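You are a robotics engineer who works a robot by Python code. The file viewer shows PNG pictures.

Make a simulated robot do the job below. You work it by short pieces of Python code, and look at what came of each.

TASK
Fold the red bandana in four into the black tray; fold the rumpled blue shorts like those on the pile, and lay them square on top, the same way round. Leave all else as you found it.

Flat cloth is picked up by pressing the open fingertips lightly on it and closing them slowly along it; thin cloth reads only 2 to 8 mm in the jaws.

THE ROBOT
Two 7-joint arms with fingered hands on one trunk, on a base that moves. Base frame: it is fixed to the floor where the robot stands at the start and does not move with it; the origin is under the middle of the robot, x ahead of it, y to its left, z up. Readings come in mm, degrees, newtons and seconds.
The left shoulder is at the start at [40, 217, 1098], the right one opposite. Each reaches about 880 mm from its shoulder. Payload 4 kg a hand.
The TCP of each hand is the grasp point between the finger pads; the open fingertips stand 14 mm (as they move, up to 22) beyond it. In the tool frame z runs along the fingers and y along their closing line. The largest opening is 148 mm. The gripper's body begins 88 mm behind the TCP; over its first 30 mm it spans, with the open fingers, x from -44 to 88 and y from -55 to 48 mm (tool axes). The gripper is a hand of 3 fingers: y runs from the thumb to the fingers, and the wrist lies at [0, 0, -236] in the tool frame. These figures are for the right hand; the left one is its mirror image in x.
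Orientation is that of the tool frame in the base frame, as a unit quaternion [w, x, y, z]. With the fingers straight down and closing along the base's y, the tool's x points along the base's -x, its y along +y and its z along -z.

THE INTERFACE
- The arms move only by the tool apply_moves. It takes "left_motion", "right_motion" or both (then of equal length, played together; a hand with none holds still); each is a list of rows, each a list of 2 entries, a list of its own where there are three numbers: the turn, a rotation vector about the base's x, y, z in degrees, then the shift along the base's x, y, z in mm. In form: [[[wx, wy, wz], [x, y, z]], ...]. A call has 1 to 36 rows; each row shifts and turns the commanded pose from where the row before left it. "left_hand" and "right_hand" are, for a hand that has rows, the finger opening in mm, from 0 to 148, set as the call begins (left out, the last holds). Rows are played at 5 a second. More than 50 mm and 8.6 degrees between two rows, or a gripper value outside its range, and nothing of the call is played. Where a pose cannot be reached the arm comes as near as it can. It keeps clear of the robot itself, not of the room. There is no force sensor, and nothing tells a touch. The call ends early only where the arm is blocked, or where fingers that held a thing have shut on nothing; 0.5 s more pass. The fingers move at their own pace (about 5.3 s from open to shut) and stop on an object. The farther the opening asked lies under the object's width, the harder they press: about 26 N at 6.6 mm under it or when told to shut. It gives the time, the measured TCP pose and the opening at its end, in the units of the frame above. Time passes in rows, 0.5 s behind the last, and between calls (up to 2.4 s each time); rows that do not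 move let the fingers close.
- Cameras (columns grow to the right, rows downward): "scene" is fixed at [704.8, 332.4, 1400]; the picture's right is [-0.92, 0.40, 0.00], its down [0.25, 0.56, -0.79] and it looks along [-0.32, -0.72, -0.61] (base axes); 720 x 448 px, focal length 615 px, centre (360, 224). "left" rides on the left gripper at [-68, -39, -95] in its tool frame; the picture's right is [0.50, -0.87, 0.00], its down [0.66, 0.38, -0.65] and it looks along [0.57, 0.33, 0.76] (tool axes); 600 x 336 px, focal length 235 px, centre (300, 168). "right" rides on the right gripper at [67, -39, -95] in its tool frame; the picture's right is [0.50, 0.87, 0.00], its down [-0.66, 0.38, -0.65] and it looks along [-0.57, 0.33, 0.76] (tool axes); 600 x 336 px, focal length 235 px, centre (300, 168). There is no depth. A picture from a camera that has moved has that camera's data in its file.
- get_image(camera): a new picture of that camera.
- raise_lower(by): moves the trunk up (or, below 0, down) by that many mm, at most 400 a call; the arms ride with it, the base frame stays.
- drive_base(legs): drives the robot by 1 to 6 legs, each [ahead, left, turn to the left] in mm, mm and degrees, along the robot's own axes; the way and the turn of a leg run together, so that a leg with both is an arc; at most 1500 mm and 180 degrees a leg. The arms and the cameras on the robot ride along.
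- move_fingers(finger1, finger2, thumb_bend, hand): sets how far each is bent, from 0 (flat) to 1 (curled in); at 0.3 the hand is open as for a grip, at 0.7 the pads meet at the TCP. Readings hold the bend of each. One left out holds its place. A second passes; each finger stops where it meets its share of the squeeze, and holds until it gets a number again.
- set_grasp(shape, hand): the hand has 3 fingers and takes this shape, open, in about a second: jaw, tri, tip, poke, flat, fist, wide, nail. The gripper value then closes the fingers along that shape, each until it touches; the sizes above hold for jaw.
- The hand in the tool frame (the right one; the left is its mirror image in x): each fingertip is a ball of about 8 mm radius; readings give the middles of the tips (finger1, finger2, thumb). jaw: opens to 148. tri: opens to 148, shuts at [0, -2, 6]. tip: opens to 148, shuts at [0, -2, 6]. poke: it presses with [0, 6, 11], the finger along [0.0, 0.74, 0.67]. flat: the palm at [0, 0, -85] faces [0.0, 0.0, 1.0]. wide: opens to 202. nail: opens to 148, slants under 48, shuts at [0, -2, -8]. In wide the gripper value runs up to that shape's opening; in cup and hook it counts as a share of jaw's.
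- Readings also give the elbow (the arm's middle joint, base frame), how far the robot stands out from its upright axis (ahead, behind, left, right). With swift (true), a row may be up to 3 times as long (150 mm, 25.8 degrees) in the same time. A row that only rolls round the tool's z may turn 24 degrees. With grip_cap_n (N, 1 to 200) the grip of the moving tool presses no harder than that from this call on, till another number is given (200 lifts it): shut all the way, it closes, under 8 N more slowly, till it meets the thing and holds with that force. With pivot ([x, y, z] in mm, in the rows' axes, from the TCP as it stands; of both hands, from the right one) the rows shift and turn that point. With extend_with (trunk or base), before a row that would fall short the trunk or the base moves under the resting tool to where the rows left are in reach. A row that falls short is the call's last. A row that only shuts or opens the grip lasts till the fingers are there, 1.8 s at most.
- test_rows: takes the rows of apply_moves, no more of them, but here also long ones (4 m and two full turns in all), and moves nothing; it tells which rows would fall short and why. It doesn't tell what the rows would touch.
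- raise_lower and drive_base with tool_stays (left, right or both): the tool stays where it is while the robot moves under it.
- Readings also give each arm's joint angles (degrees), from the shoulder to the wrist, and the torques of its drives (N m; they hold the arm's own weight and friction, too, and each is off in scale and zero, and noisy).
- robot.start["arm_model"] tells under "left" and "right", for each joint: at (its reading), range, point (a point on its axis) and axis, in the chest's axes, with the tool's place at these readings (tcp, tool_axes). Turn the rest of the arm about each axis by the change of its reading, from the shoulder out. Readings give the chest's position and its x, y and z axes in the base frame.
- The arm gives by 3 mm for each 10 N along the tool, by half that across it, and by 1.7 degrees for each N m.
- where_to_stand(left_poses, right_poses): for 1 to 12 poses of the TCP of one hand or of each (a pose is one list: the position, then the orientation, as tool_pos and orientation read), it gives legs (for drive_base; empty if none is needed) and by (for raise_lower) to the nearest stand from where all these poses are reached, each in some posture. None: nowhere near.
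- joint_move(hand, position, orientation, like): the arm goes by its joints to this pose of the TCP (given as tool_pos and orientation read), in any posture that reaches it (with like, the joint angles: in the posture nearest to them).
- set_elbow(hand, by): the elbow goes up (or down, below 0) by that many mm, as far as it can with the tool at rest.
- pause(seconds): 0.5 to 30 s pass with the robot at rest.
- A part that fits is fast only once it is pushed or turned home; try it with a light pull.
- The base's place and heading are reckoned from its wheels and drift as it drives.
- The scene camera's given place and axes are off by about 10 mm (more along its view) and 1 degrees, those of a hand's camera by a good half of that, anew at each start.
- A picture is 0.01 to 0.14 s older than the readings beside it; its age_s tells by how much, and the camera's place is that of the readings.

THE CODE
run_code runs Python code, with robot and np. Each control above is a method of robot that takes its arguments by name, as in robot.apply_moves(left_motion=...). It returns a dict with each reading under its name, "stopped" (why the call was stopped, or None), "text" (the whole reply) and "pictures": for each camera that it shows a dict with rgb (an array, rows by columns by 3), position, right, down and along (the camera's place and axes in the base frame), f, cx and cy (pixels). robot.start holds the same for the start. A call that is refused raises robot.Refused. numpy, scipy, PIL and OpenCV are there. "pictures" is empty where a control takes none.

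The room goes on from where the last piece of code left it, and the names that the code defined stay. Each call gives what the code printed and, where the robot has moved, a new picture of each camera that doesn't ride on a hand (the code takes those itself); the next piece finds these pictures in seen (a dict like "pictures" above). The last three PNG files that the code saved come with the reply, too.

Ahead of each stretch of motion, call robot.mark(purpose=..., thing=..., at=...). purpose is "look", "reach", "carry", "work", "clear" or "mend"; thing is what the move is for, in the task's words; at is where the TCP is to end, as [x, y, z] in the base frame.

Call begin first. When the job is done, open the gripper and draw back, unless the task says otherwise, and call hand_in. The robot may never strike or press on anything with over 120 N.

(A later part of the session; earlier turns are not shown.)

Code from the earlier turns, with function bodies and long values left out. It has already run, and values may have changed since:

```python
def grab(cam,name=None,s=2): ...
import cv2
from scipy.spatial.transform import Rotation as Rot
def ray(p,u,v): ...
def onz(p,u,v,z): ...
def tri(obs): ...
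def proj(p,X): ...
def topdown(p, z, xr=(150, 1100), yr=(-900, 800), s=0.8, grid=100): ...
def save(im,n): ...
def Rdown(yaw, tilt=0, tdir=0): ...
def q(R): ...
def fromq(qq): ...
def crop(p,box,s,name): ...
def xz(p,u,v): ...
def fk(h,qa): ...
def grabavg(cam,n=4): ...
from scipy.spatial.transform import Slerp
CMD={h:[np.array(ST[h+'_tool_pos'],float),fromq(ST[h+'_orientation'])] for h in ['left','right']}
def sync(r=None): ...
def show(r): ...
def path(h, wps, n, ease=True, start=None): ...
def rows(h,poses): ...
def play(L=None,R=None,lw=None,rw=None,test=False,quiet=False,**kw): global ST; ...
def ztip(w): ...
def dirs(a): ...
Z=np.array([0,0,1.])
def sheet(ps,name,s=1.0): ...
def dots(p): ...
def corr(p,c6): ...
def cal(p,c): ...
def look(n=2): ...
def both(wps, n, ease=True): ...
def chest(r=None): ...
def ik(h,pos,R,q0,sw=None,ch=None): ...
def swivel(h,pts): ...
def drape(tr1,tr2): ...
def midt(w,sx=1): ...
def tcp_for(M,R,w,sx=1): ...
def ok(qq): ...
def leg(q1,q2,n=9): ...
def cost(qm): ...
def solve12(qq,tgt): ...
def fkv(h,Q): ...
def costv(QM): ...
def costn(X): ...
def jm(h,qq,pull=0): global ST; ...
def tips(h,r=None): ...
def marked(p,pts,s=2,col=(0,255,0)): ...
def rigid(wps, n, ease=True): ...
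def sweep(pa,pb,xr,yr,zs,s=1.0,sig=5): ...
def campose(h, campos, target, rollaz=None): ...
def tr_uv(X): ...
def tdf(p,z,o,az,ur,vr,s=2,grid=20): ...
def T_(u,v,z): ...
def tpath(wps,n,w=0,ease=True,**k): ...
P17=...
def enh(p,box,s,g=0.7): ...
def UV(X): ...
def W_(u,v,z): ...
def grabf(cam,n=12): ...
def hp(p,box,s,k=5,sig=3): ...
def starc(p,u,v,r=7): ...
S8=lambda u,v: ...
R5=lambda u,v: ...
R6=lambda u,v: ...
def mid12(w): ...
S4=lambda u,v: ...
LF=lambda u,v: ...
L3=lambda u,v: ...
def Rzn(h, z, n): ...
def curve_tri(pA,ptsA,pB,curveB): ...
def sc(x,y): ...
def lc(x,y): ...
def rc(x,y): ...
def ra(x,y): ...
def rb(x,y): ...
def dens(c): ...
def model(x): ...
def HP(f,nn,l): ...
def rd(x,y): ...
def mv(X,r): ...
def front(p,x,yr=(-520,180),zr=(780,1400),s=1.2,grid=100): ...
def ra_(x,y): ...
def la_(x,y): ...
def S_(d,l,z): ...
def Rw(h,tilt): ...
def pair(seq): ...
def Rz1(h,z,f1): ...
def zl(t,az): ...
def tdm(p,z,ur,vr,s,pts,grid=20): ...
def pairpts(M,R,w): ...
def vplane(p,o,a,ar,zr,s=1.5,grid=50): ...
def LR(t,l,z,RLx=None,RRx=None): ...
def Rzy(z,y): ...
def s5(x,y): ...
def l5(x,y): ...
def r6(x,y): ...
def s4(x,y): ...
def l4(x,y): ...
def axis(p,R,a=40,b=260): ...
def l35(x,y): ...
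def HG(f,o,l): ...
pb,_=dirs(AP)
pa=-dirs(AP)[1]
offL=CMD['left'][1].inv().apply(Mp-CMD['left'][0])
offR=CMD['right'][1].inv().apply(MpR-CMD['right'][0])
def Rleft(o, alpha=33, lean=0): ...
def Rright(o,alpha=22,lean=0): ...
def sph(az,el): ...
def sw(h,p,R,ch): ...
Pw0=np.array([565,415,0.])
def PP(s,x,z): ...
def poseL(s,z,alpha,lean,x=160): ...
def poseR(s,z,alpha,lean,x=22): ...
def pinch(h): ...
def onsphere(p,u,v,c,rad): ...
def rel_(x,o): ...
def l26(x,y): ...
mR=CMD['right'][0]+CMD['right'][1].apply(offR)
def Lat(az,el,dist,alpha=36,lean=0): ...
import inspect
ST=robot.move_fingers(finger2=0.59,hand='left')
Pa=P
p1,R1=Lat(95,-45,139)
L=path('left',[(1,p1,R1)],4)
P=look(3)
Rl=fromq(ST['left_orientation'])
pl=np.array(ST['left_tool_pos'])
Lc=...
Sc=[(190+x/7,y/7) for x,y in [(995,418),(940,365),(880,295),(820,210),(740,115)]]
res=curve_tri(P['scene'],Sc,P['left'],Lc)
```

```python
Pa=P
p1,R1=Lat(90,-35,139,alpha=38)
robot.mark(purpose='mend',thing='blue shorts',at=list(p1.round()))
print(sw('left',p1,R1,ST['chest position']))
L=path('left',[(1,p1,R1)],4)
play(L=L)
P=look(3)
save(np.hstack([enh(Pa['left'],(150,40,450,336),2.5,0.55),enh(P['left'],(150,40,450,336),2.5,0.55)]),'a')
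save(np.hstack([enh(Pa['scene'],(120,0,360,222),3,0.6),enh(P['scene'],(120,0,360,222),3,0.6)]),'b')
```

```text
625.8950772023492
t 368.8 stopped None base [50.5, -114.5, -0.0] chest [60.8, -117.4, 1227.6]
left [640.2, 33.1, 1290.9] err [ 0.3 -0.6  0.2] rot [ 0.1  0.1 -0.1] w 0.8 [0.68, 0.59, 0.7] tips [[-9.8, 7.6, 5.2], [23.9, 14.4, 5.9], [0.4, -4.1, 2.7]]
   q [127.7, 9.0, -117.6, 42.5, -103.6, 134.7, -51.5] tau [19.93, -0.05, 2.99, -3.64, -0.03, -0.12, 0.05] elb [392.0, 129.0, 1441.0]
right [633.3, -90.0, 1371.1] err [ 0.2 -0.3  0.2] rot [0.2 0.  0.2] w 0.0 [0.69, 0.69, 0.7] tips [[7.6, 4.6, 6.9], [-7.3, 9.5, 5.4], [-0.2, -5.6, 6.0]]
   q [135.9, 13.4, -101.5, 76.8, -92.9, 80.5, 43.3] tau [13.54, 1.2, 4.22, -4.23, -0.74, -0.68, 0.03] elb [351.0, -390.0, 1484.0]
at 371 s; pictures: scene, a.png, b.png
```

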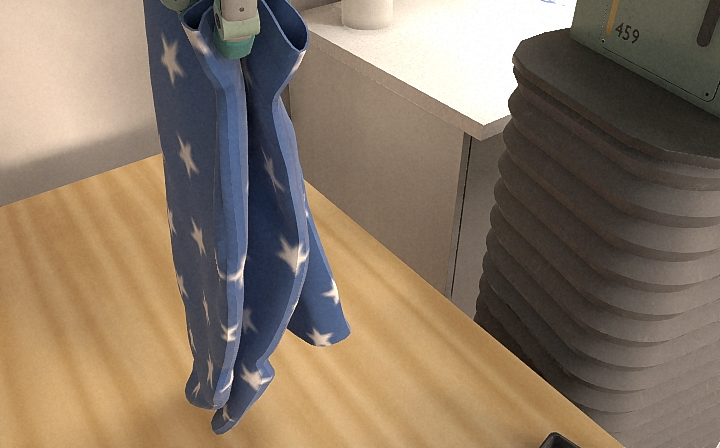

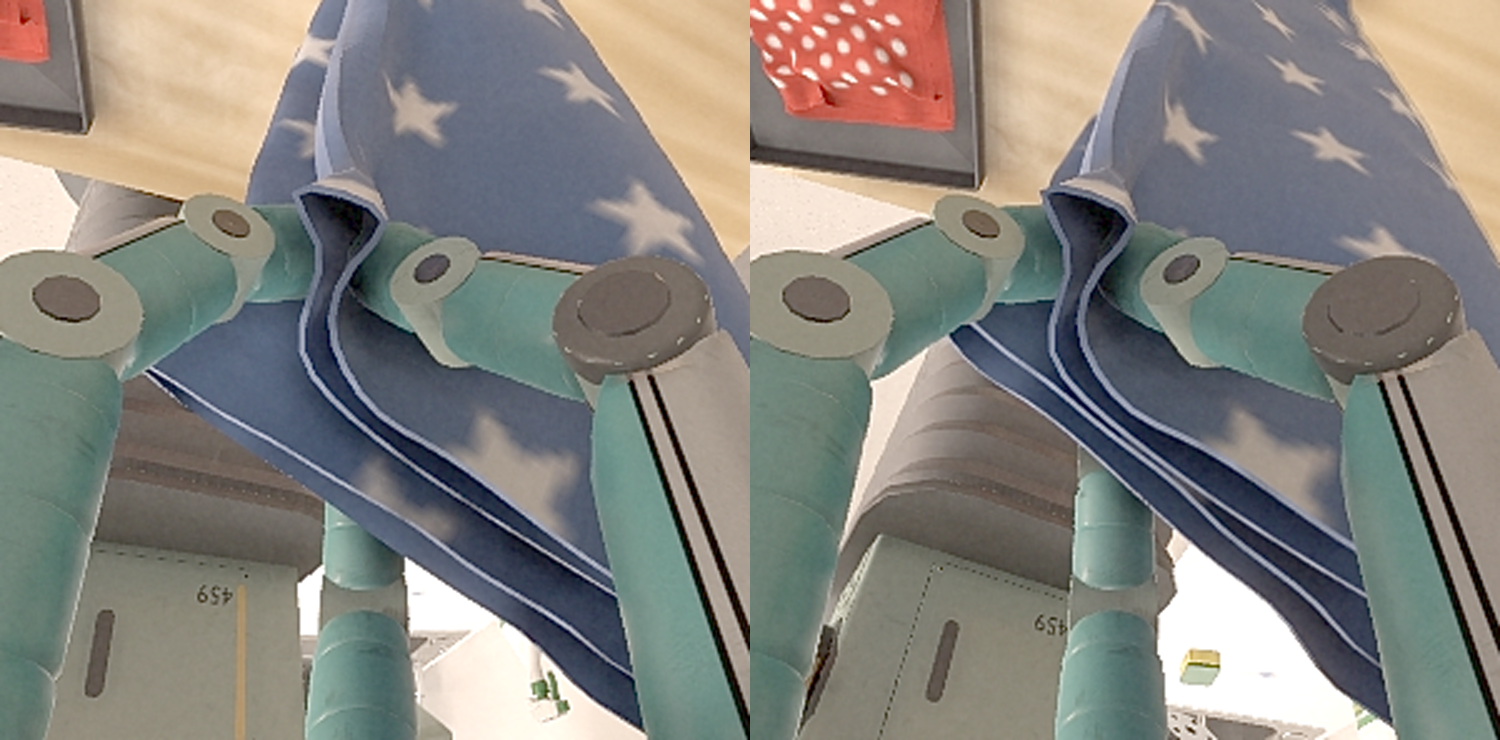

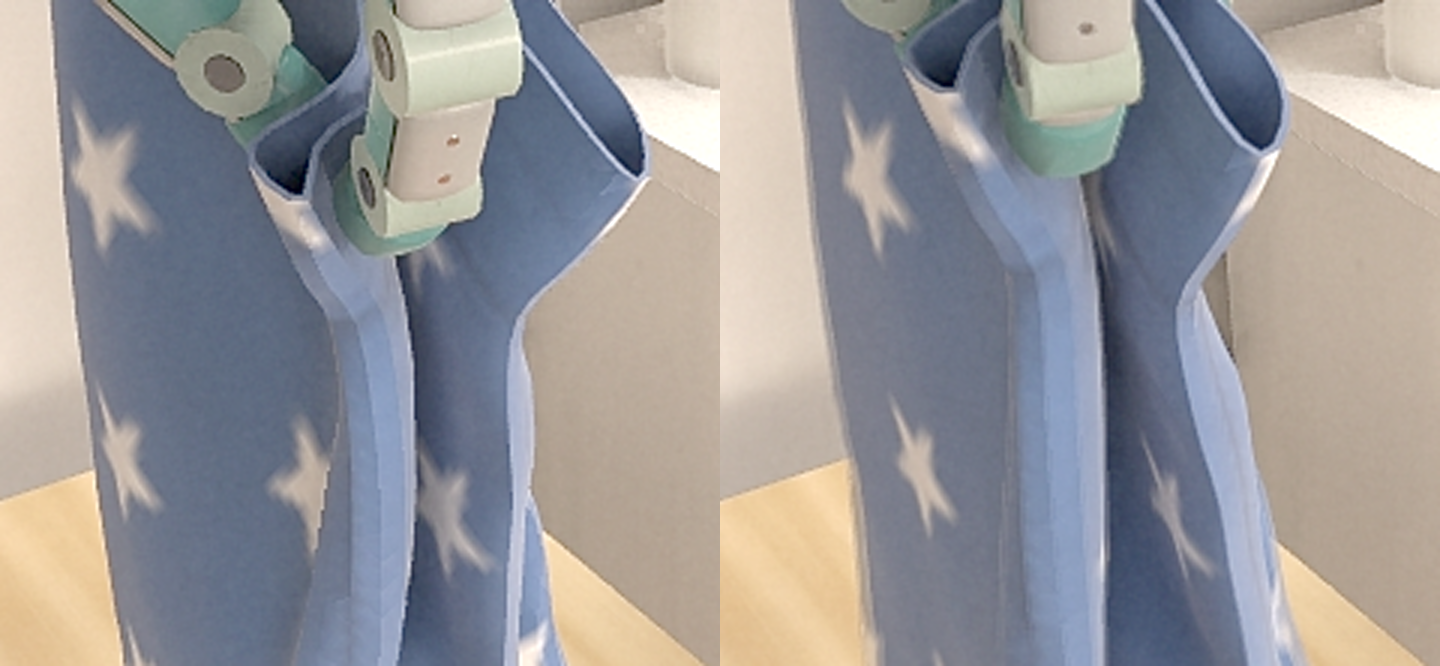

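```python
Pa=look(2)
save(np.hstack([enh(Pa['left'],(150,40,450,336),2.5,0.55),enh(Pa['scene'],(120,0,360,222),740/222,0.6)[:740]]),'c')
```

```text
at 372 s; pictures: c.png
```

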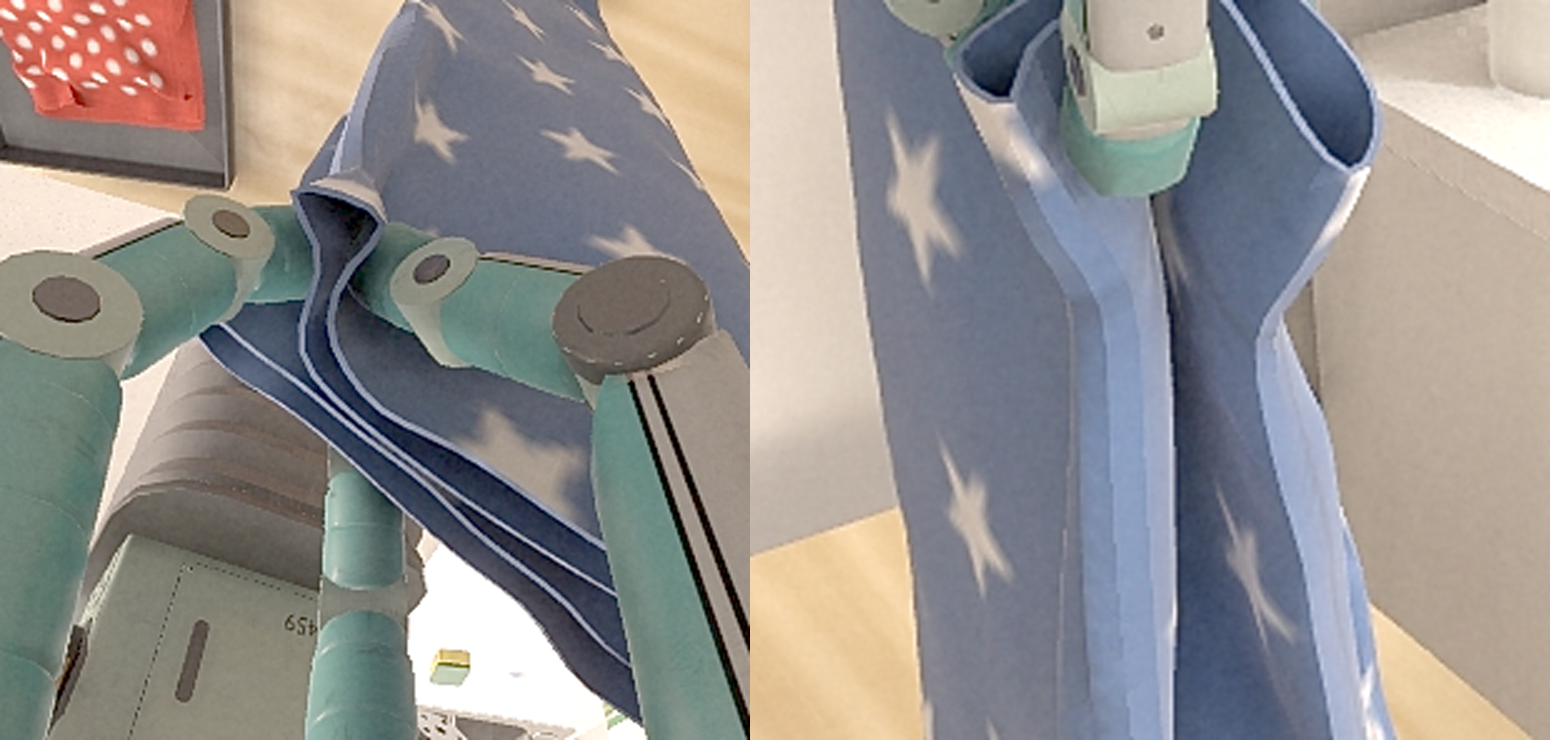

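```python
robot.mark(purpose='mend',thing='blue shorts',at=[640,33,1291])
ST=robot.move_fingers(finger2=0.75,hand='left')
show(ST)
P=look(3)
save(np.hstack([enh(Pa['left'],(150,40,450,336),2.5,0.55),enh(P['left'],(150,40,450,336),2.5,0.55)]),'a')
save(np.hstack([enh(Pa['scene'],(120,0,360,222),3,0.6),enh(P['scene'],(120,0,360,222),3,0.6)]),'b')
```

```text
t 373.4 stopped None base [50.5, -114.5, -0.0] chest [60.8, -117.5, 1227.5]
left [640.6, 33.1, 1291.1] err [ 0.7 -0.6  0.4] rot [ 0.1  0.1 -0.1] w 0.8 [0.68, 0.66, 0.69] tips [[-10.3, 6.8, 5.6], [14.1, 7.6, 5.8], [0.4, -4.1, 2.7]]
   q [127.7, 8.8, -117.8, 42.2, -103.6, 134.9, -51.8] tau [19.32, -0.53, 2.68, -3.85, -0.11, -0.02, 0.01] elb [392.0, 129.0, 1441.0]
right [633.4, -90.0, 1371.1] err [ 0.3 -0.3  0.2] rot [0.2 0.  0.2] w 0.0 [0.69, 0.69, 0.7] tips [[7.6, 4.6, 6.9], [-7.3, 9.5, 5.4], [-0.2, -5.6, 6.0]]
   q [135.9, 13.4, -101.5, 76.8, -92.9, 80.5, 43.3] tau [13.55, 0.96, 4.19, -4.18, -0.75, -0.68, 0.02] elb [351.0, -390.0, 1484.0]
at 375 s; pictures: scene, a.png, b.png
```

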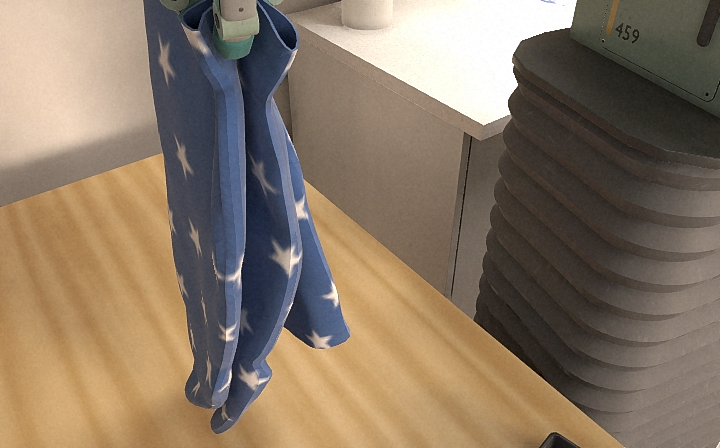

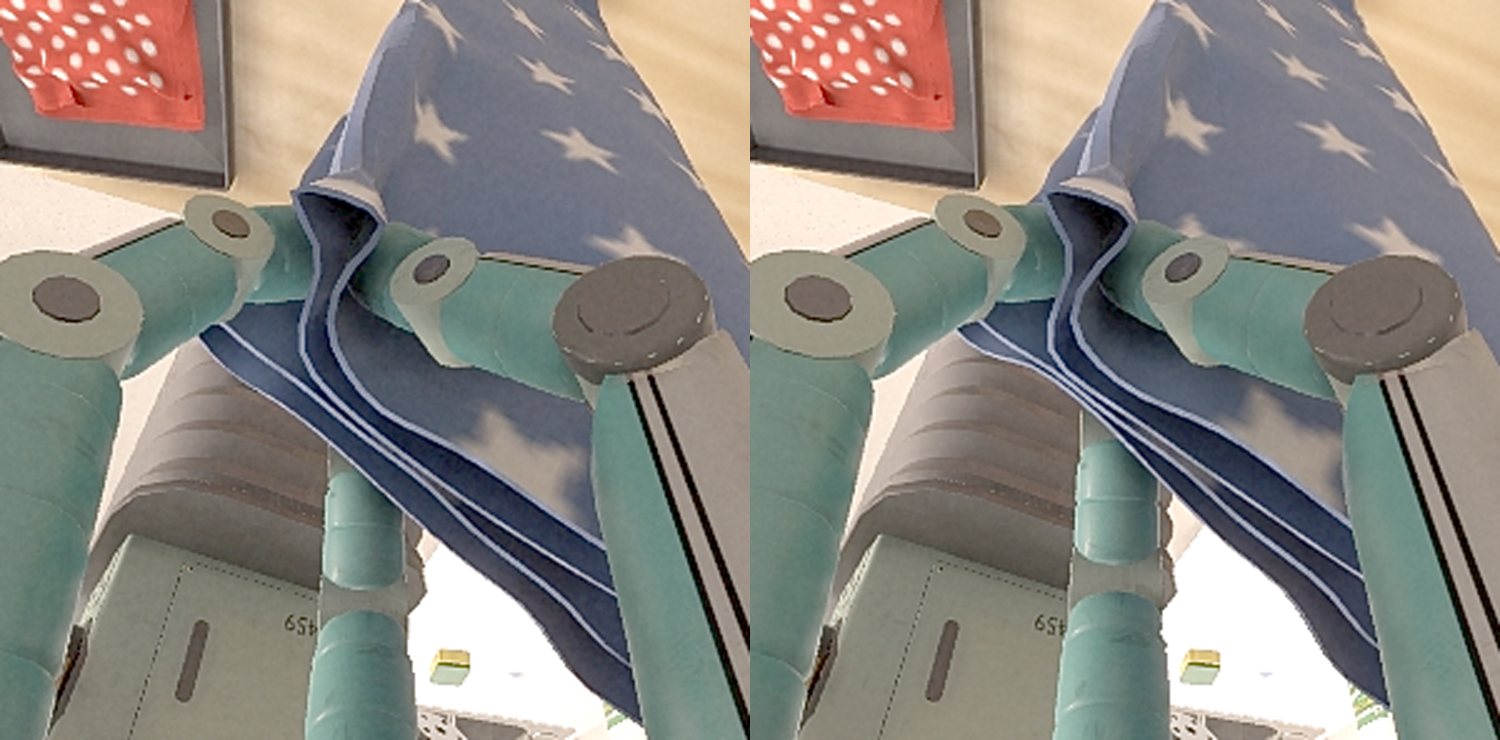

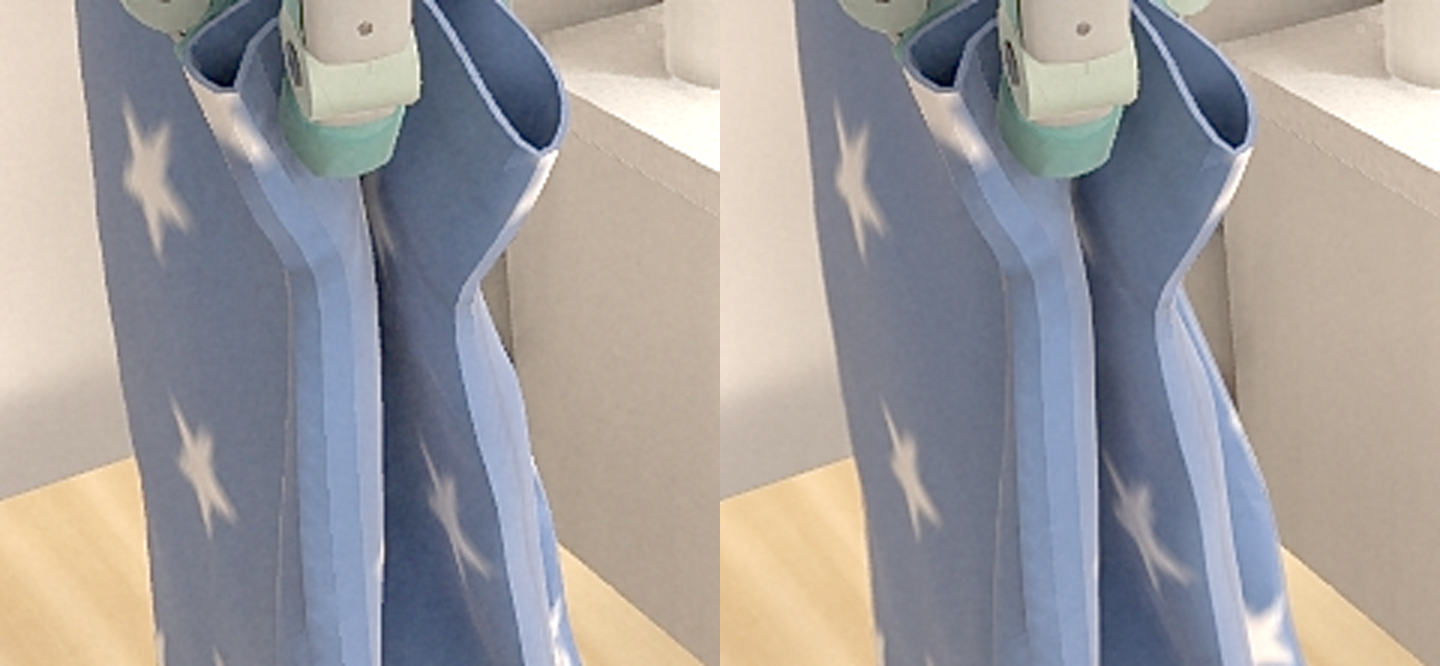

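```python
def swingpath(n,a0,a1,m0,m1,R0r,R1r):
    L=[];R=[]
    sl=Slerp([0,1],Rot.concatenate([R0r,R1r]))
    for i in range(1,n+1):
        s=i/n;s=0.45*s+0.55*s*s*(3-2*s)
        az,el,d,al,le=np.array(a0)+(np.array(a1)-np.array(a0))*s
        m=np.array(m0)+(np.array(m1)-np.array(m0))*s
        Rl_=Rleft(sph(az,el),al,le);L.append((m+d*sph(az,el)-Rl_.apply(offL),Rl_))
        Rr_=sl(s);R.append((m-Rr_.apply(offR),Rr_))
    return L,R
m0=CMD['right'][0]+CMD['right'][1].apply(offR);print(m0,mR)
m1=np.array([606,-35,1330.])
L,R=swingpath(22,(90,-35,139,38,0),(14,-6,144,42,0),m0,m1,CMD['right'][1],Rright(sph(14,-6),22,0))
ch=ST['chest position']
from scipy.spatial.distance import cdist
for (pl_,Rl_),(pr_,Rr_) in zip(L,R):
    print(pl_.round(),pr_.round(),round(sw('left',pl_,Rl_,ch)),round(sw('right',pr_,Rr_,ch)),cdist(axis(pl_,Rl_),axis(pr_,Rr_)).min().round())
play(L=L,R=R,test=True)
```

```text
[ 635.  -85. 1366.] [ 635.  -85. 1366.]
[ 643.   36. 1291.] [ 632.  -89. 1370.] 628 545 133.0
[ 647.   38. 1292.] [ 631.  -87. 1369.] 631 541 133.0
[ 652.   40. 1293.] [ 630.  -85. 1367.] 635 536 134.0
[ 657.   43. 1294.] [ 629.  -83. 1366.] 638 531 134.0
[ 664.   45. 1295.] [ 627.  -81. 1364.] 642 525 135.0
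[ 670.   47. 1296.] [ 626.  -79. 1362.] 645 519 135.0
[ 678.   48. 1297.] [ 624.  -76. 1360.] 647 512 136.0
[ 685.   48. 1299.] [ 622.  -74. 1358.] 649 505 136.0
[ 693.   48. 1301.] [ 620.  -71. 1356.] 650 499 137.0
[ 701.   46. 1302.] [ 619.  -68. 1354.] 650 492 137.0
[ 708.   44. 1304.] [ 617.  -65. 1351.] 649 486 137.0
[ 715.   41. 1306.] [ 615.  -62. 1349.] 647 480 137.0
[ 722.   37. 1308.] [ 613.  -59. 1347.] 645 474 137.0
[ 727.   33. 1310.] [ 611.  -56. 1345.] 641 469 137.0
[ 732.   28. 1311.] [ 609.  -54. 1342.] 637 464 137.0
[ 737.   23. 1313.] [ 608.  -51. 1340.] 633 459 136.0
[ 740.   17. 1315.] [ 606.  -48. 1338.] 628 456 136.0
[ 743.   12. 1317.] [ 605.  -46. 1337.] 623 453 135.0
[ 745.    7. 1318.] [ 603.  -44. 1335.] 618 450 135.0
[ 746.    2. 1319.] [ 602.  -42. 1334.] 614 448 135.0
[ 7.47e+02 -1.00e+00  1.32e+03] [ 601.  -41. 1332.] 610 446 134.0
[ 748.   -5. 1321.] [ 601.  -39. 1332.] 607 445 134.0
left_motion 22 max step 8.0 4.8
right_motion 22 max step 4.2 2.7
left hand would fall short: row 9 (row 9: the arm is stretched; short by 6.0 mm and 2.0 degrees; another posture of the arm reaches the last pose; with extend_with the robot looks for a place from which the rows are in reach)
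left fingertips at the last pose, as now bent (base frame): [[761.0, -1.0, 1325.0], [742.0, 7.0, 1312.0], [749.0, -9.0, 1318.0]]
right fingertips at the last pose, as now bent (base frame): [[602.0, -39.0, 1320.0], [602.0, -28.0, 1331.0], [608.0, -43.0, 1331.0]]
at 375 s; pictures: scene
```

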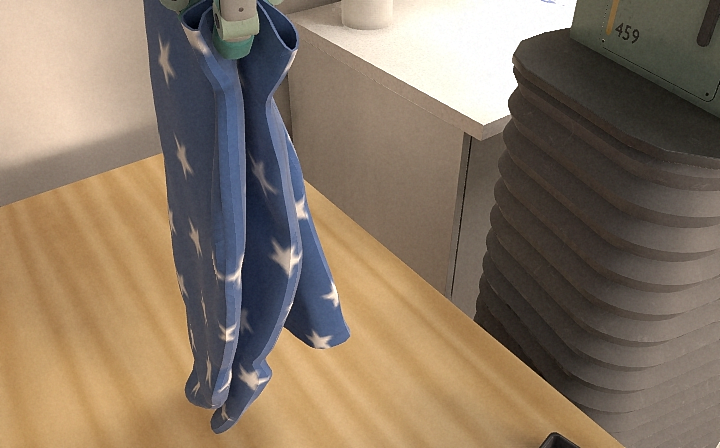

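```python
def swingpath(n,a0,a1,m0,m1,R0r,R1r,k=2.5):
    L=[];R=[]
    sl=Slerp([0,1],Rot.concatenate([R0r,R1r]))
    for i in range(1,n+1):
        s=i/n;s=0.45*s+0.55*s*s*(3-2*s)
        az,el,d,al,le=np.array(a0)+(np.array(a1)-np.array(a0))*s
        m=np.array(m0)+(np.array(m1)-np.array(m0))*(1-(1-s)**k)
        Rl_=Rleft(sph(az,el),al,le);L.append((m+d*sph(az,el)-Rl_.apply(offL),Rl_))
        Rr_=sl(s);R.append((m-Rr_.apply(offR),Rr_))
    return L,R
L,R=swingpath(20,(90,-35,139,38,0),(14,-6,143,42,0),m0,m1,CMD['right'][1],Rright(sph(14,-6),22,0))
print([round(sw('left',p_,R_,ch)) for p_,R_ in L])
r=play(L=L,R=R,test=True)
if 'fall short' not in r['text']:
    robot.mark(purpose='work',thing='blue shorts',at=list(L[-1][0].round()))
    play(L=L,R=R)
    P=look(3)
    save(np.vstack([enh(P['left'],(0,0,600,336),2,0.6),enh(P['right'],(0,0,600,336),2,0.6)]),'a')
```

```text
[627, 628, 629, 631, 632, 633, 634, 634, 634, 633, 631, 629, 626, 623, 620, 617, 614, 611, 608, 606]
left_motion 20 max step 10.2 5.3
right_motion 20 max step 6.7 3.0
every row is in reach
left fingertips at the last pose, as now bent (base frame): [[760.0, -1.0, 1325.0], [741.0, 7.0, 1312.0], [748.0, -10.0, 1318.0]]
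right fingertips at the last pose, as now bent (base frame): [[602.0, -39.0, 1320.0], [603.0, -27.0, 1331.0], [608.0, -43.0, 1332.0]]
t 379.1 stopped None base [50.5, -114.5, -0.0] chest [60.5, -117.2, 1227.0]
left [746.3, -5.6, 1320.9] err [-0.5 -0.7 -0.5] rot [-0.2  0.1  0.3] w 0.8 [0.68, 0.66, 0.69] tips [[-9.6, 6.4, 4.4], [14.7, 6.0, 4.9], [0.4, -4.1, 2.7]]
   q [128.1, 8.2, -112.0, 53.8, -109.7, 96.0, -93.0] tau [20.36, 1.09, 3.73, -4.26, -0.76, -0.81, 0.03] elb [389.0, 123.0, 1444.0]
right [601.2, -39.7, 1331.7] err [ 0.6 -0.4  0.1] rot [-0.1  0.   0.3] w 0.0 [0.69, 0.69, 0.7] tips [[7.6, 4.6, 6.9], [-5.8, 10.1, 5.1], [-0.4, -6.6, 6.1]]
   q [138.3, 8.9, -104.8, 105.8, -131.8, 77.2, 132.5] tau [10.95, 2.25, 4.04, -3.98, -1.15, -0.08, 0.1] elb [343.0, -362.0, 1495.0]
at 382 s; pictures: scene, a.png
```

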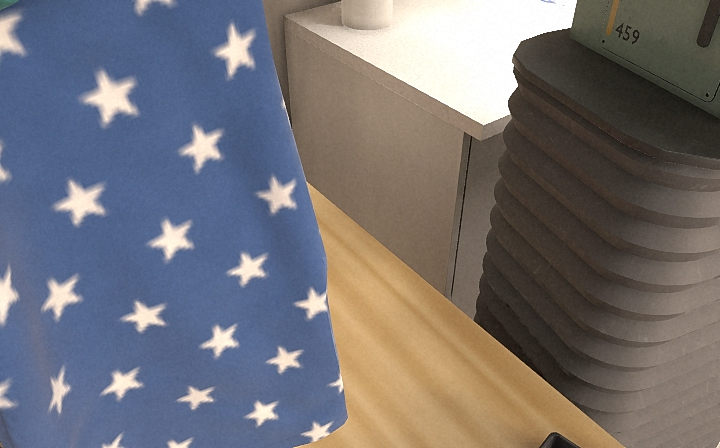

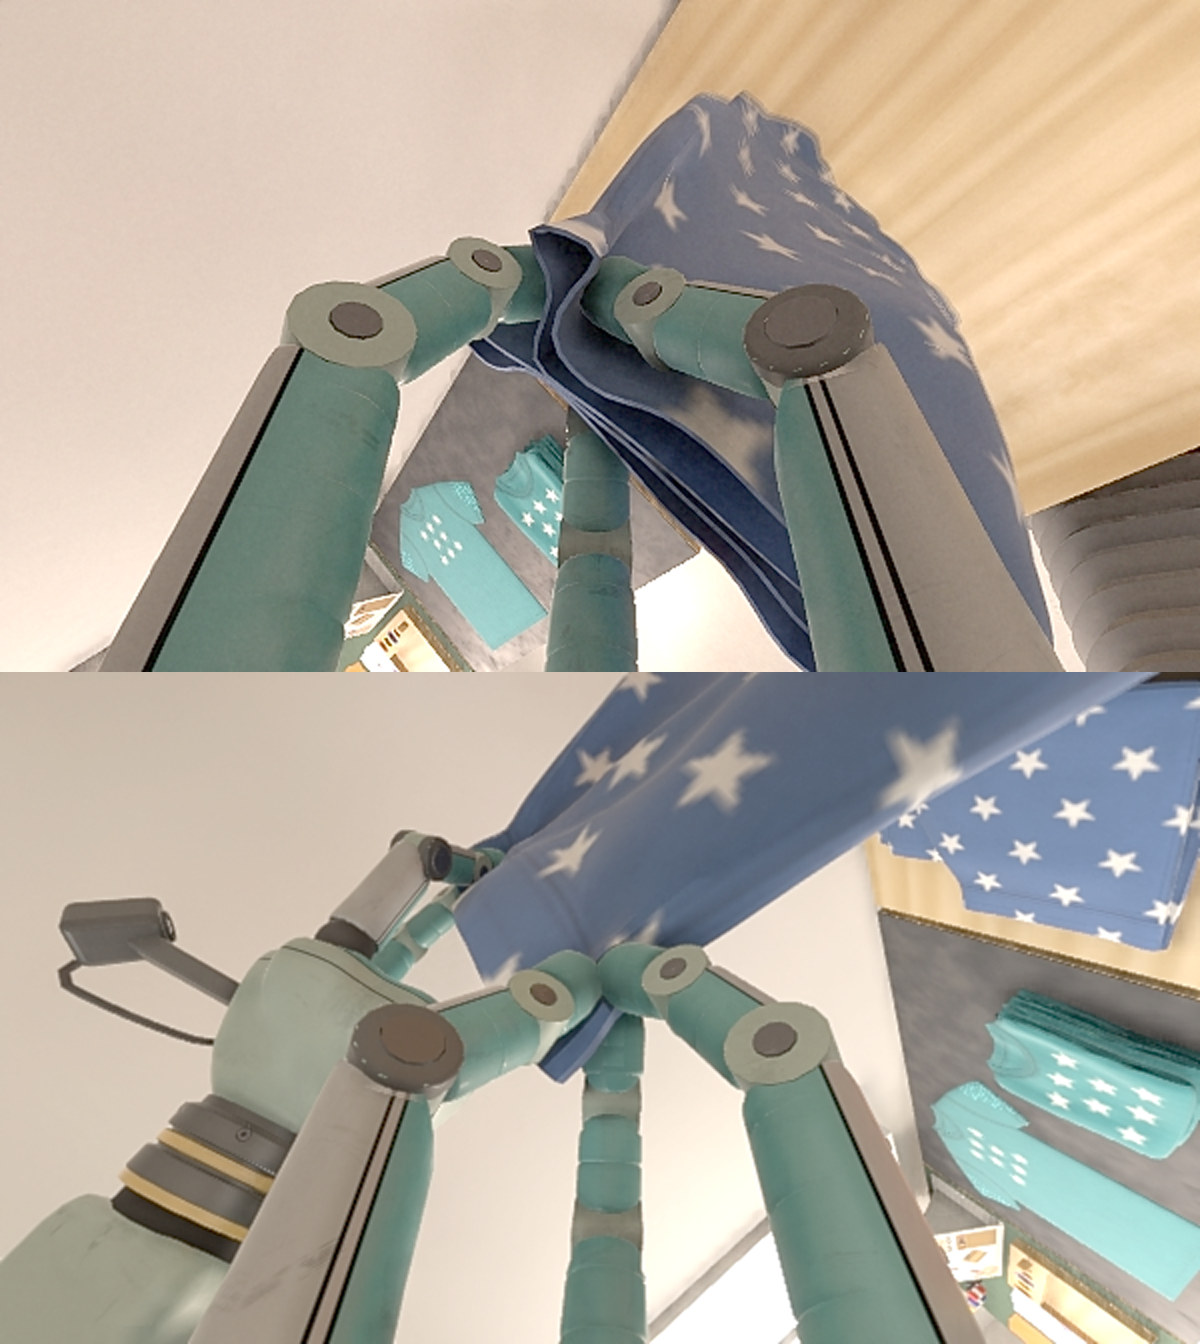

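```python
P=look(3)
save(enh(P['left'],(260,20,540,300),4,0.6),'a')
save(enh(P['right'],(200,0,600,220),3,0.6),'b')
save(enh(P['scene'],(0,0,420,448),2.2,0.7),'c')
```

```text
(p, o, a, ar, zr, s=1.5, grid=50)
at 382 s; pictures: a.png, b.png, c.png
```

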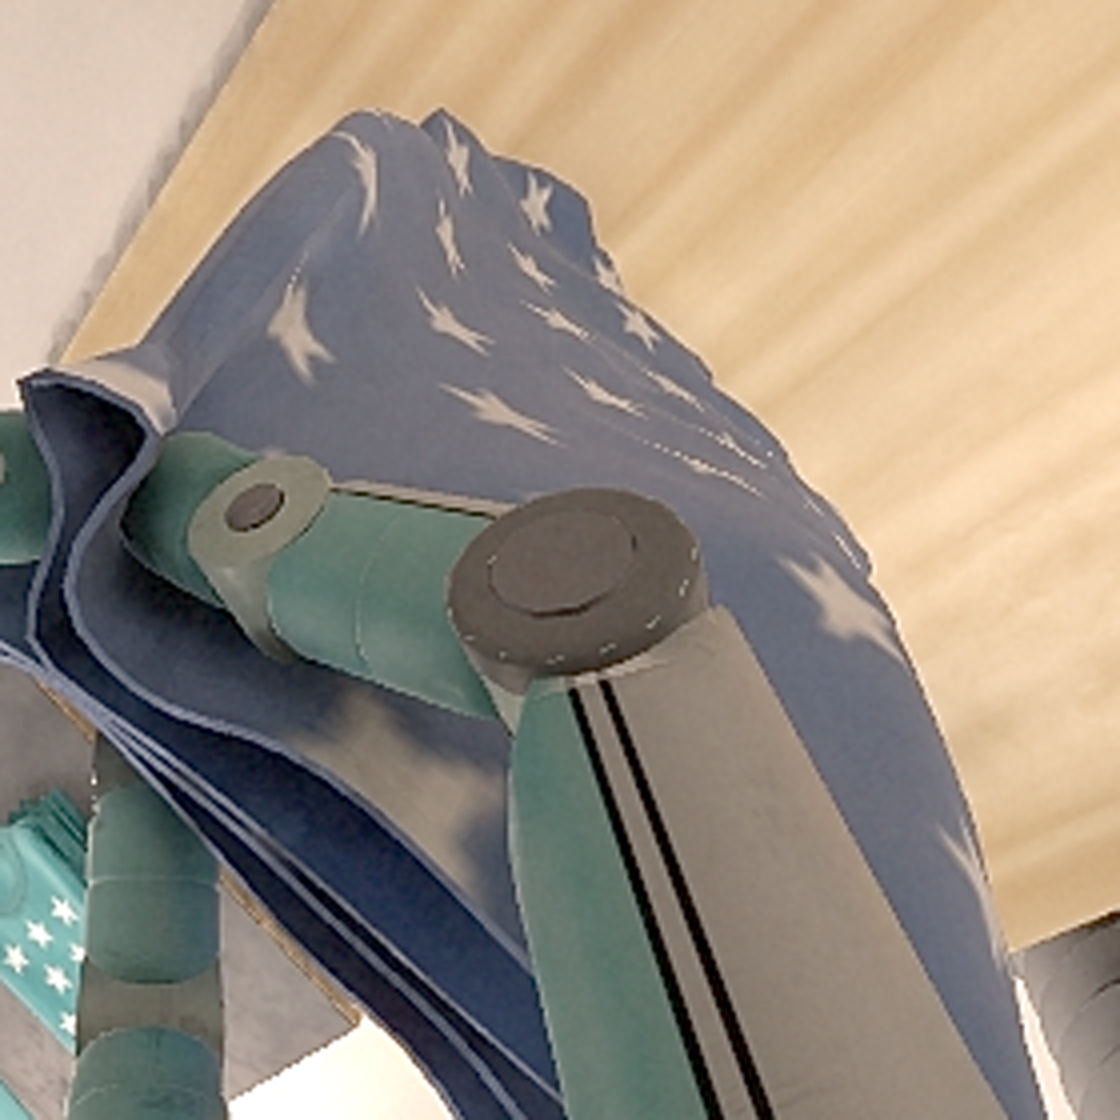

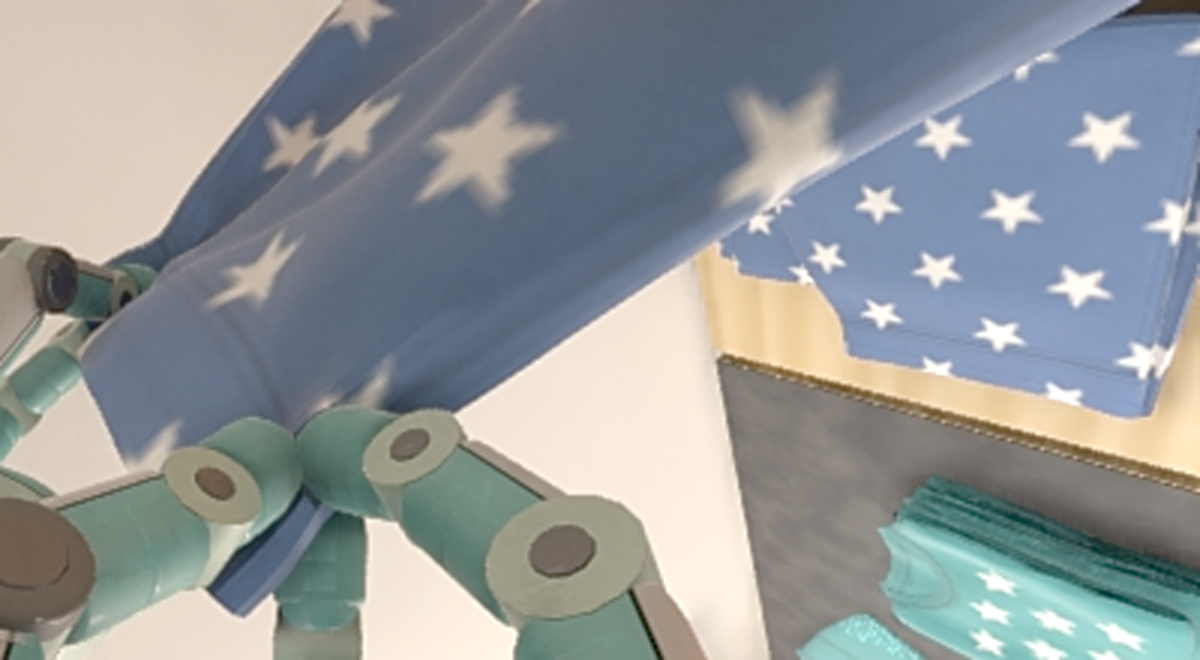

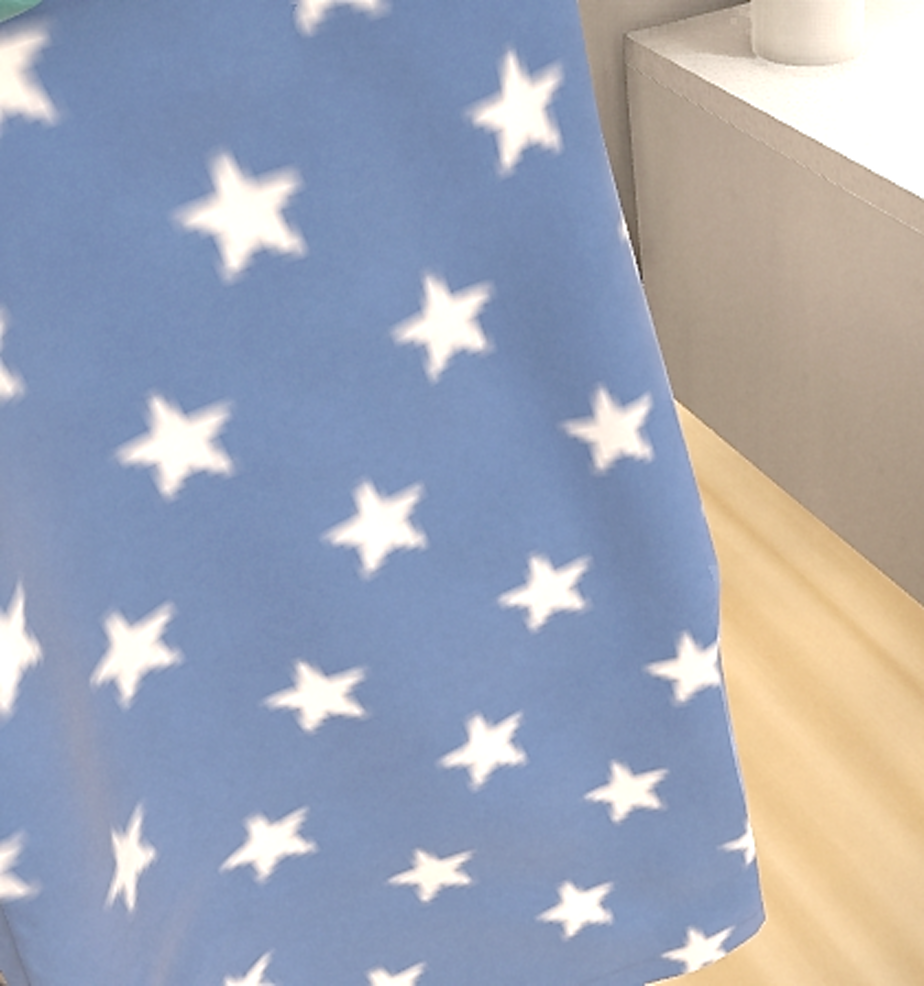

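```python
mRn=pinch('right');mLn=pinch('left');print(mRn.round(),mLn.round(),np.linalg.norm(mRn-mLn))
def rel(X): d=np.array(X)-mRn;return np.round([d@pa,d@pb,d[2]])
for z in (870,885,900):
    print(z,'inner near (scene)',rel(onz(P['scene'],347,417,z)),'outer near (left)',rel(onz(P['left'],477.5,162.5,z)),'outer far',rel(onz(P['left'],370,47.5,z)),'bulge',rel(onz(P['left'],260+585/4,20+195/4,z)))
print(tri([(P['scene'],347,417),(P['left'],477.5,162.5)]))
X,_=tri([(P['scene'],347,417),(P['left'],477.5,162.5)]);print(rel(X))
save(vplane(P['scene'],mRn-10*pa,pb,(-80,300),(840,1340),2),'a')
```

```text
[ 607.  -35. 1330.] [ 7.440e+02 -1.000e+00  1.315e+03] 141.9738361637887
870 inner near (scene) [ -38.  -33. -460.] outer near (left) [  -3.  -39. -460.] outer far [  30.  274. -460.] bulge [  42.  187. -460.]
885 inner near (scene) [ -46.  -27. -445.] outer near (left) [  -1.  -34. -445.] outer far [  31.  270. -445.] bulge [  42.  185. -445.]
900 inner near (scene) [ -54.  -21. -430.] outer near (left) [   1.  -30. -430.] outer far [  32.  265. -430.] bulge [  43.  184. -430.]
(array([553. , -38.5, 820.2]), [0.1, 0.1])
[ -10.  -53. -510.]
at 382 s; pictures: a.png
```

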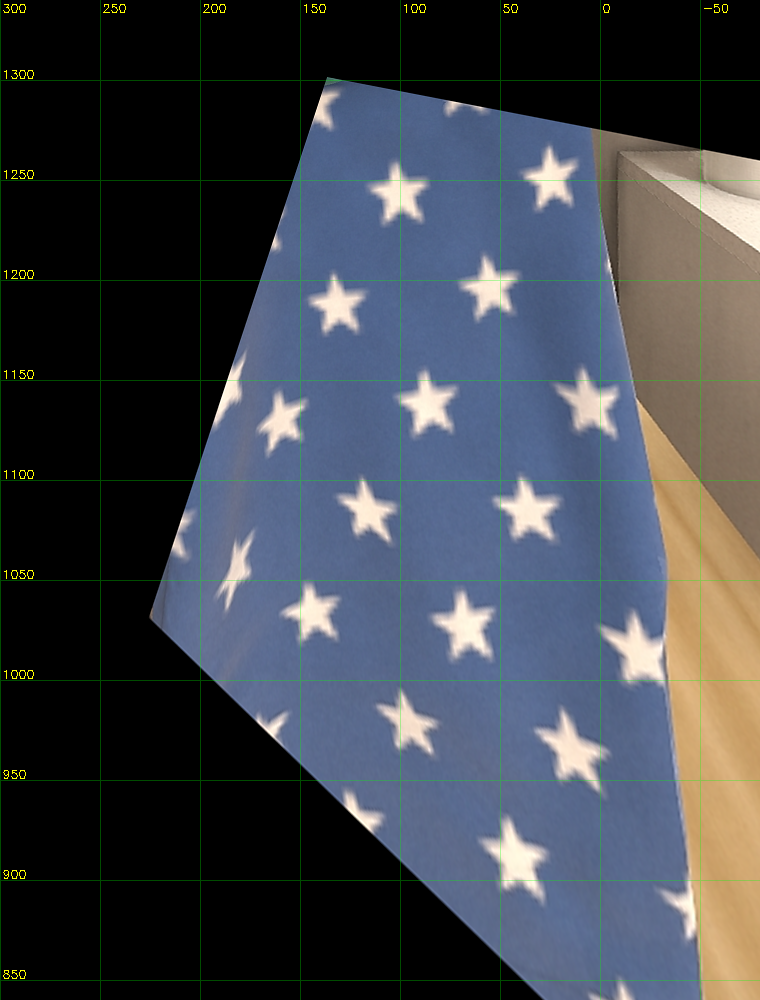

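```python
chn=np.array(ST['chest position'])+[-55,226,0]
for s,z,aL,lL,aR,lR,xo in [(60,1300,42,0,22,0,25),(170,1180,43,-5,24,-5,12),(280,1075,44,-10,26,-10,0),(150,980,43,-18,30,-18,0),(25,865,42,-25,35,-25,0)]:
    a=poseL(s,z,aL,lL,160+xo);b=poseR(s,z,aR,lR,20+xo)
    print(s,z,a[0].round(),b[0].round(),round(sw('left',*a,chn)),round(sw('right',*b,chn)),cdist(axis(*a),axis(*b)).min().round())
robot.mark(purpose='carry',thing='blue shorts',at=[691,220,1321])
ST=robot.drive_base(legs=[[-55,226,0]]);sync();show(ST)
P=look(3)
save(np.vstack([enh(P['left'],(0,0,600,336),2,0.6),enh(P['right'],(0,0,600,336),2,0.6)]),'a')
```

```text
60 1300 [ 761.  397. 1306.] [ 618.  363. 1301.] 623 579 131.0
170 1180 [ 775.  288. 1187.] [ 632.  254. 1181.] 593 499 127.0
280 1075 [ 790.  179. 1082.] [ 647.  144. 1077.] 605 456 123.0
150 980 [758. 306. 988.] [615. 271. 983.] 554 536 123.0
25 865 [728. 428. 873.] [585. 393. 868.] 569 659 121.0
t 384.3 stopped None base [-2.3, 101.1, -0.1] chest [3.5, 103.1, 1227.0]
left [689.8, 213.5, 1320.8] err [0. 0. 0.] rot [0. 0. 0.] w 0.8 [0.68, 0.66, 0.69] tips [[-9.6, 6.4, 4.4], [14.7, 6.0, 4.9], [0.4, -4.1, 2.7]]
   q [128.1, 8.3, -111.9, 54.0, -109.7, 95.7, -93.2] tau [20.36, 0.74, 3.38, -4.28, -0.84, -0.65, 0.06] elb [332.0, 345.0, 1444.0]
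right [544.4, 179.8, 1331.5] err [0. 0. 0.] rot [0. 0. 0.] w 0.0 [0.69, 0.69, 0.7] tips [[7.6, 4.6, 6.9], [-5.8, 10.1, 5.1], [-0.4, -6.6, 6.1]]
   q [138.3, 8.9, -104.8, 105.7, -131.8, 77.2, 132.5] tau [11.76, 2.6, 4.36, -3.84, -1.03, -0.12, 0.1] elb [286.0, -141.0, 1495.0]
at 387 s; pictures: scene, a.png
```

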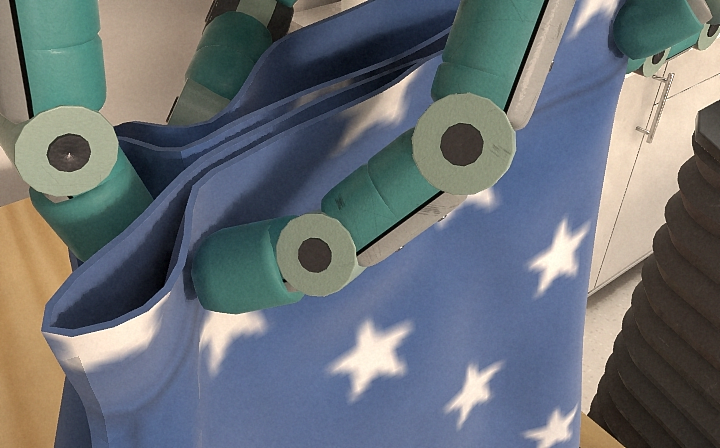

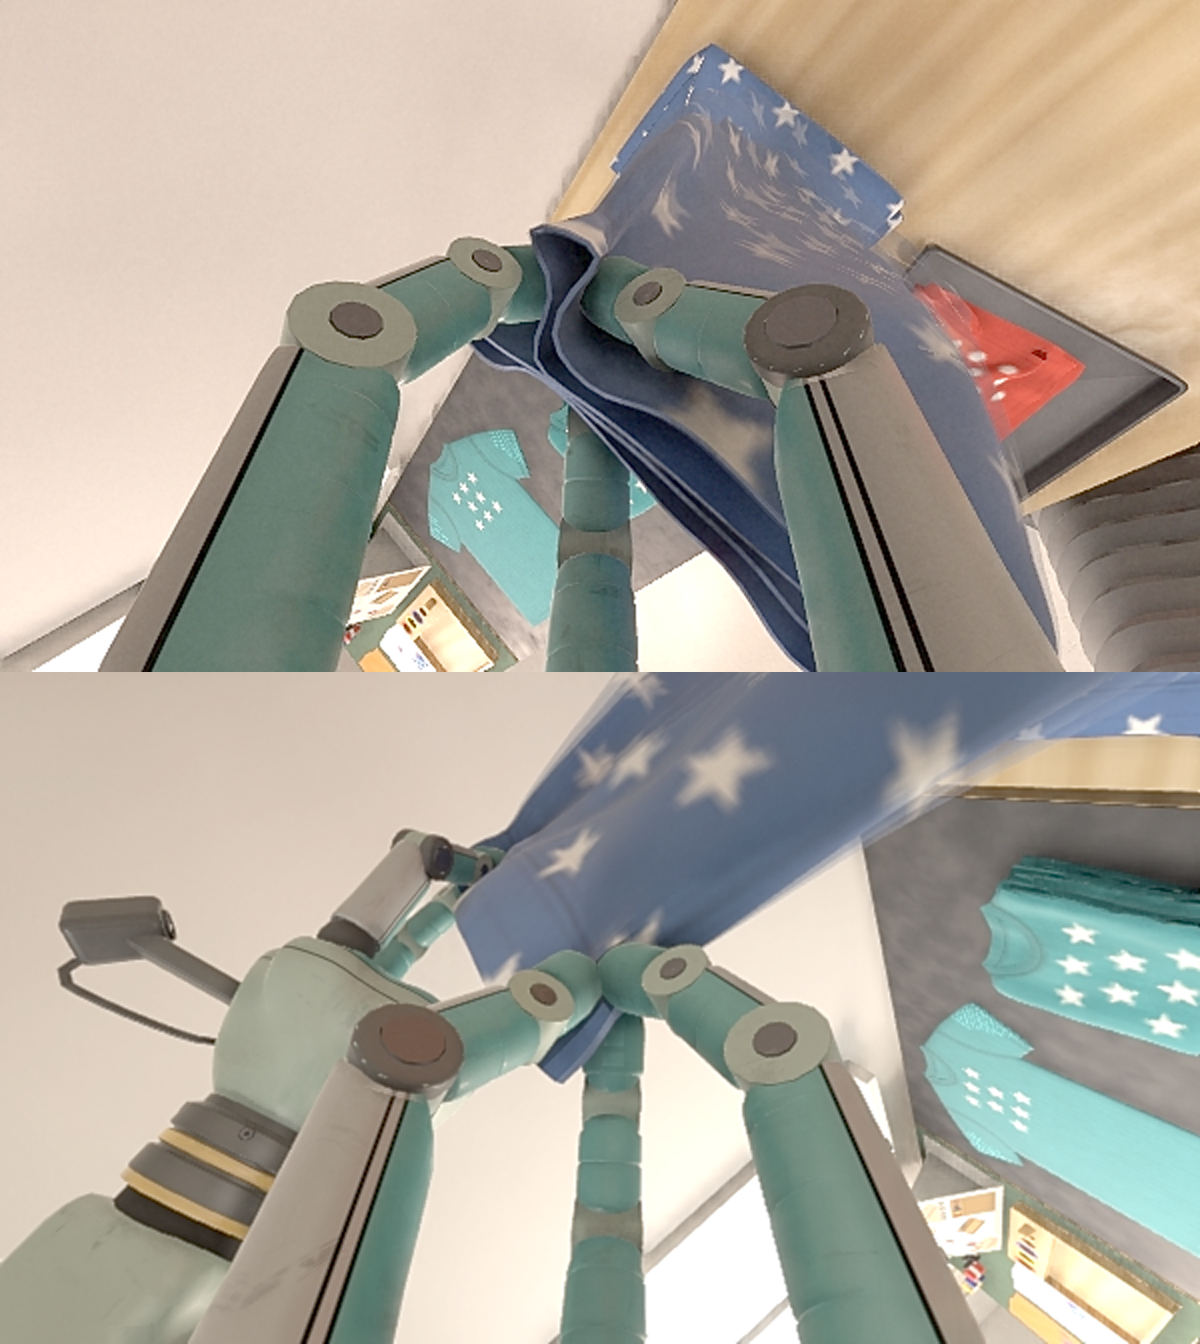

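```python
P=look(3)
def PF(X): d=np.array(X)-Pw0;return np.round([d@pa,d@pb,X[2]],0)
def tdp(p,z=830,sr=(-80,380),xr=(-80,380),s=2,grid=50,g=0.7):
    W=int((sr[1]-sr[0])*s);H=int((xr[1]-xr[0])*s);cc,rr=np.meshgrid(np.arange(W),np.arange(H))
    X=Pw0+(sr[0]+cc/s)[...,None]*pa+(xr[1]-rr/s)[...,None]*pb+z*Z
    uv,d=proj(p,X);uv[d<=1]=-100
    im=cv2.remap(p['rgb'],uv[...,0].astype(np.float32),uv[...,1].astype(np.float32),cv2.INTER_CUBIC)
    im=(np.clip(im/255*1.1,0,1)**g*255).astype(np.uint8);ov=im.copy()
    ss=range(int(np.ceil(sr[0]/grid))*grid,sr[1]+1,grid);xs=range(int(np.ceil(xr[0]/grid))*grid,xr[1]+1,grid)
    for v in xs: r=int((xr[1]-v)*s);cv2.line(ov,(0,r),(W,r),(0,255,0),1)
    for v in ss: c=int((v-sr[0])*s);cv2.line(ov,(c,0),(c,H),(0,255,0),1)
    im=cv2.addWeighted(ov,0.3,im,0.7,0)
    for v in xs: cv2.putText(im,str(v),(2,int((xr[1]-v)*s)-2),0,0.4,(200,0,0),1)
    for v in ss: cv2.putText(im,str(v),(int((v-sr[0])*s)+2,12),0,0.4,(200,0,0),1)
    return im
save(np.hstack([tdp(P['left'],s=1.6),tdp(P17['left'],s=1.6)]),'a')
save(tdp(P['right'],s=1.6),'b')
save(enh(P['left'],(260,0,560,240),4,0.6),'c')
print(PF(pinch('left')),PF(pinch('right')))
```

```text
[ 221.   71. 1314.] [ 220.  -71. 1330.]
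at 390 s; pictures: a.png, b.png, c.png
```

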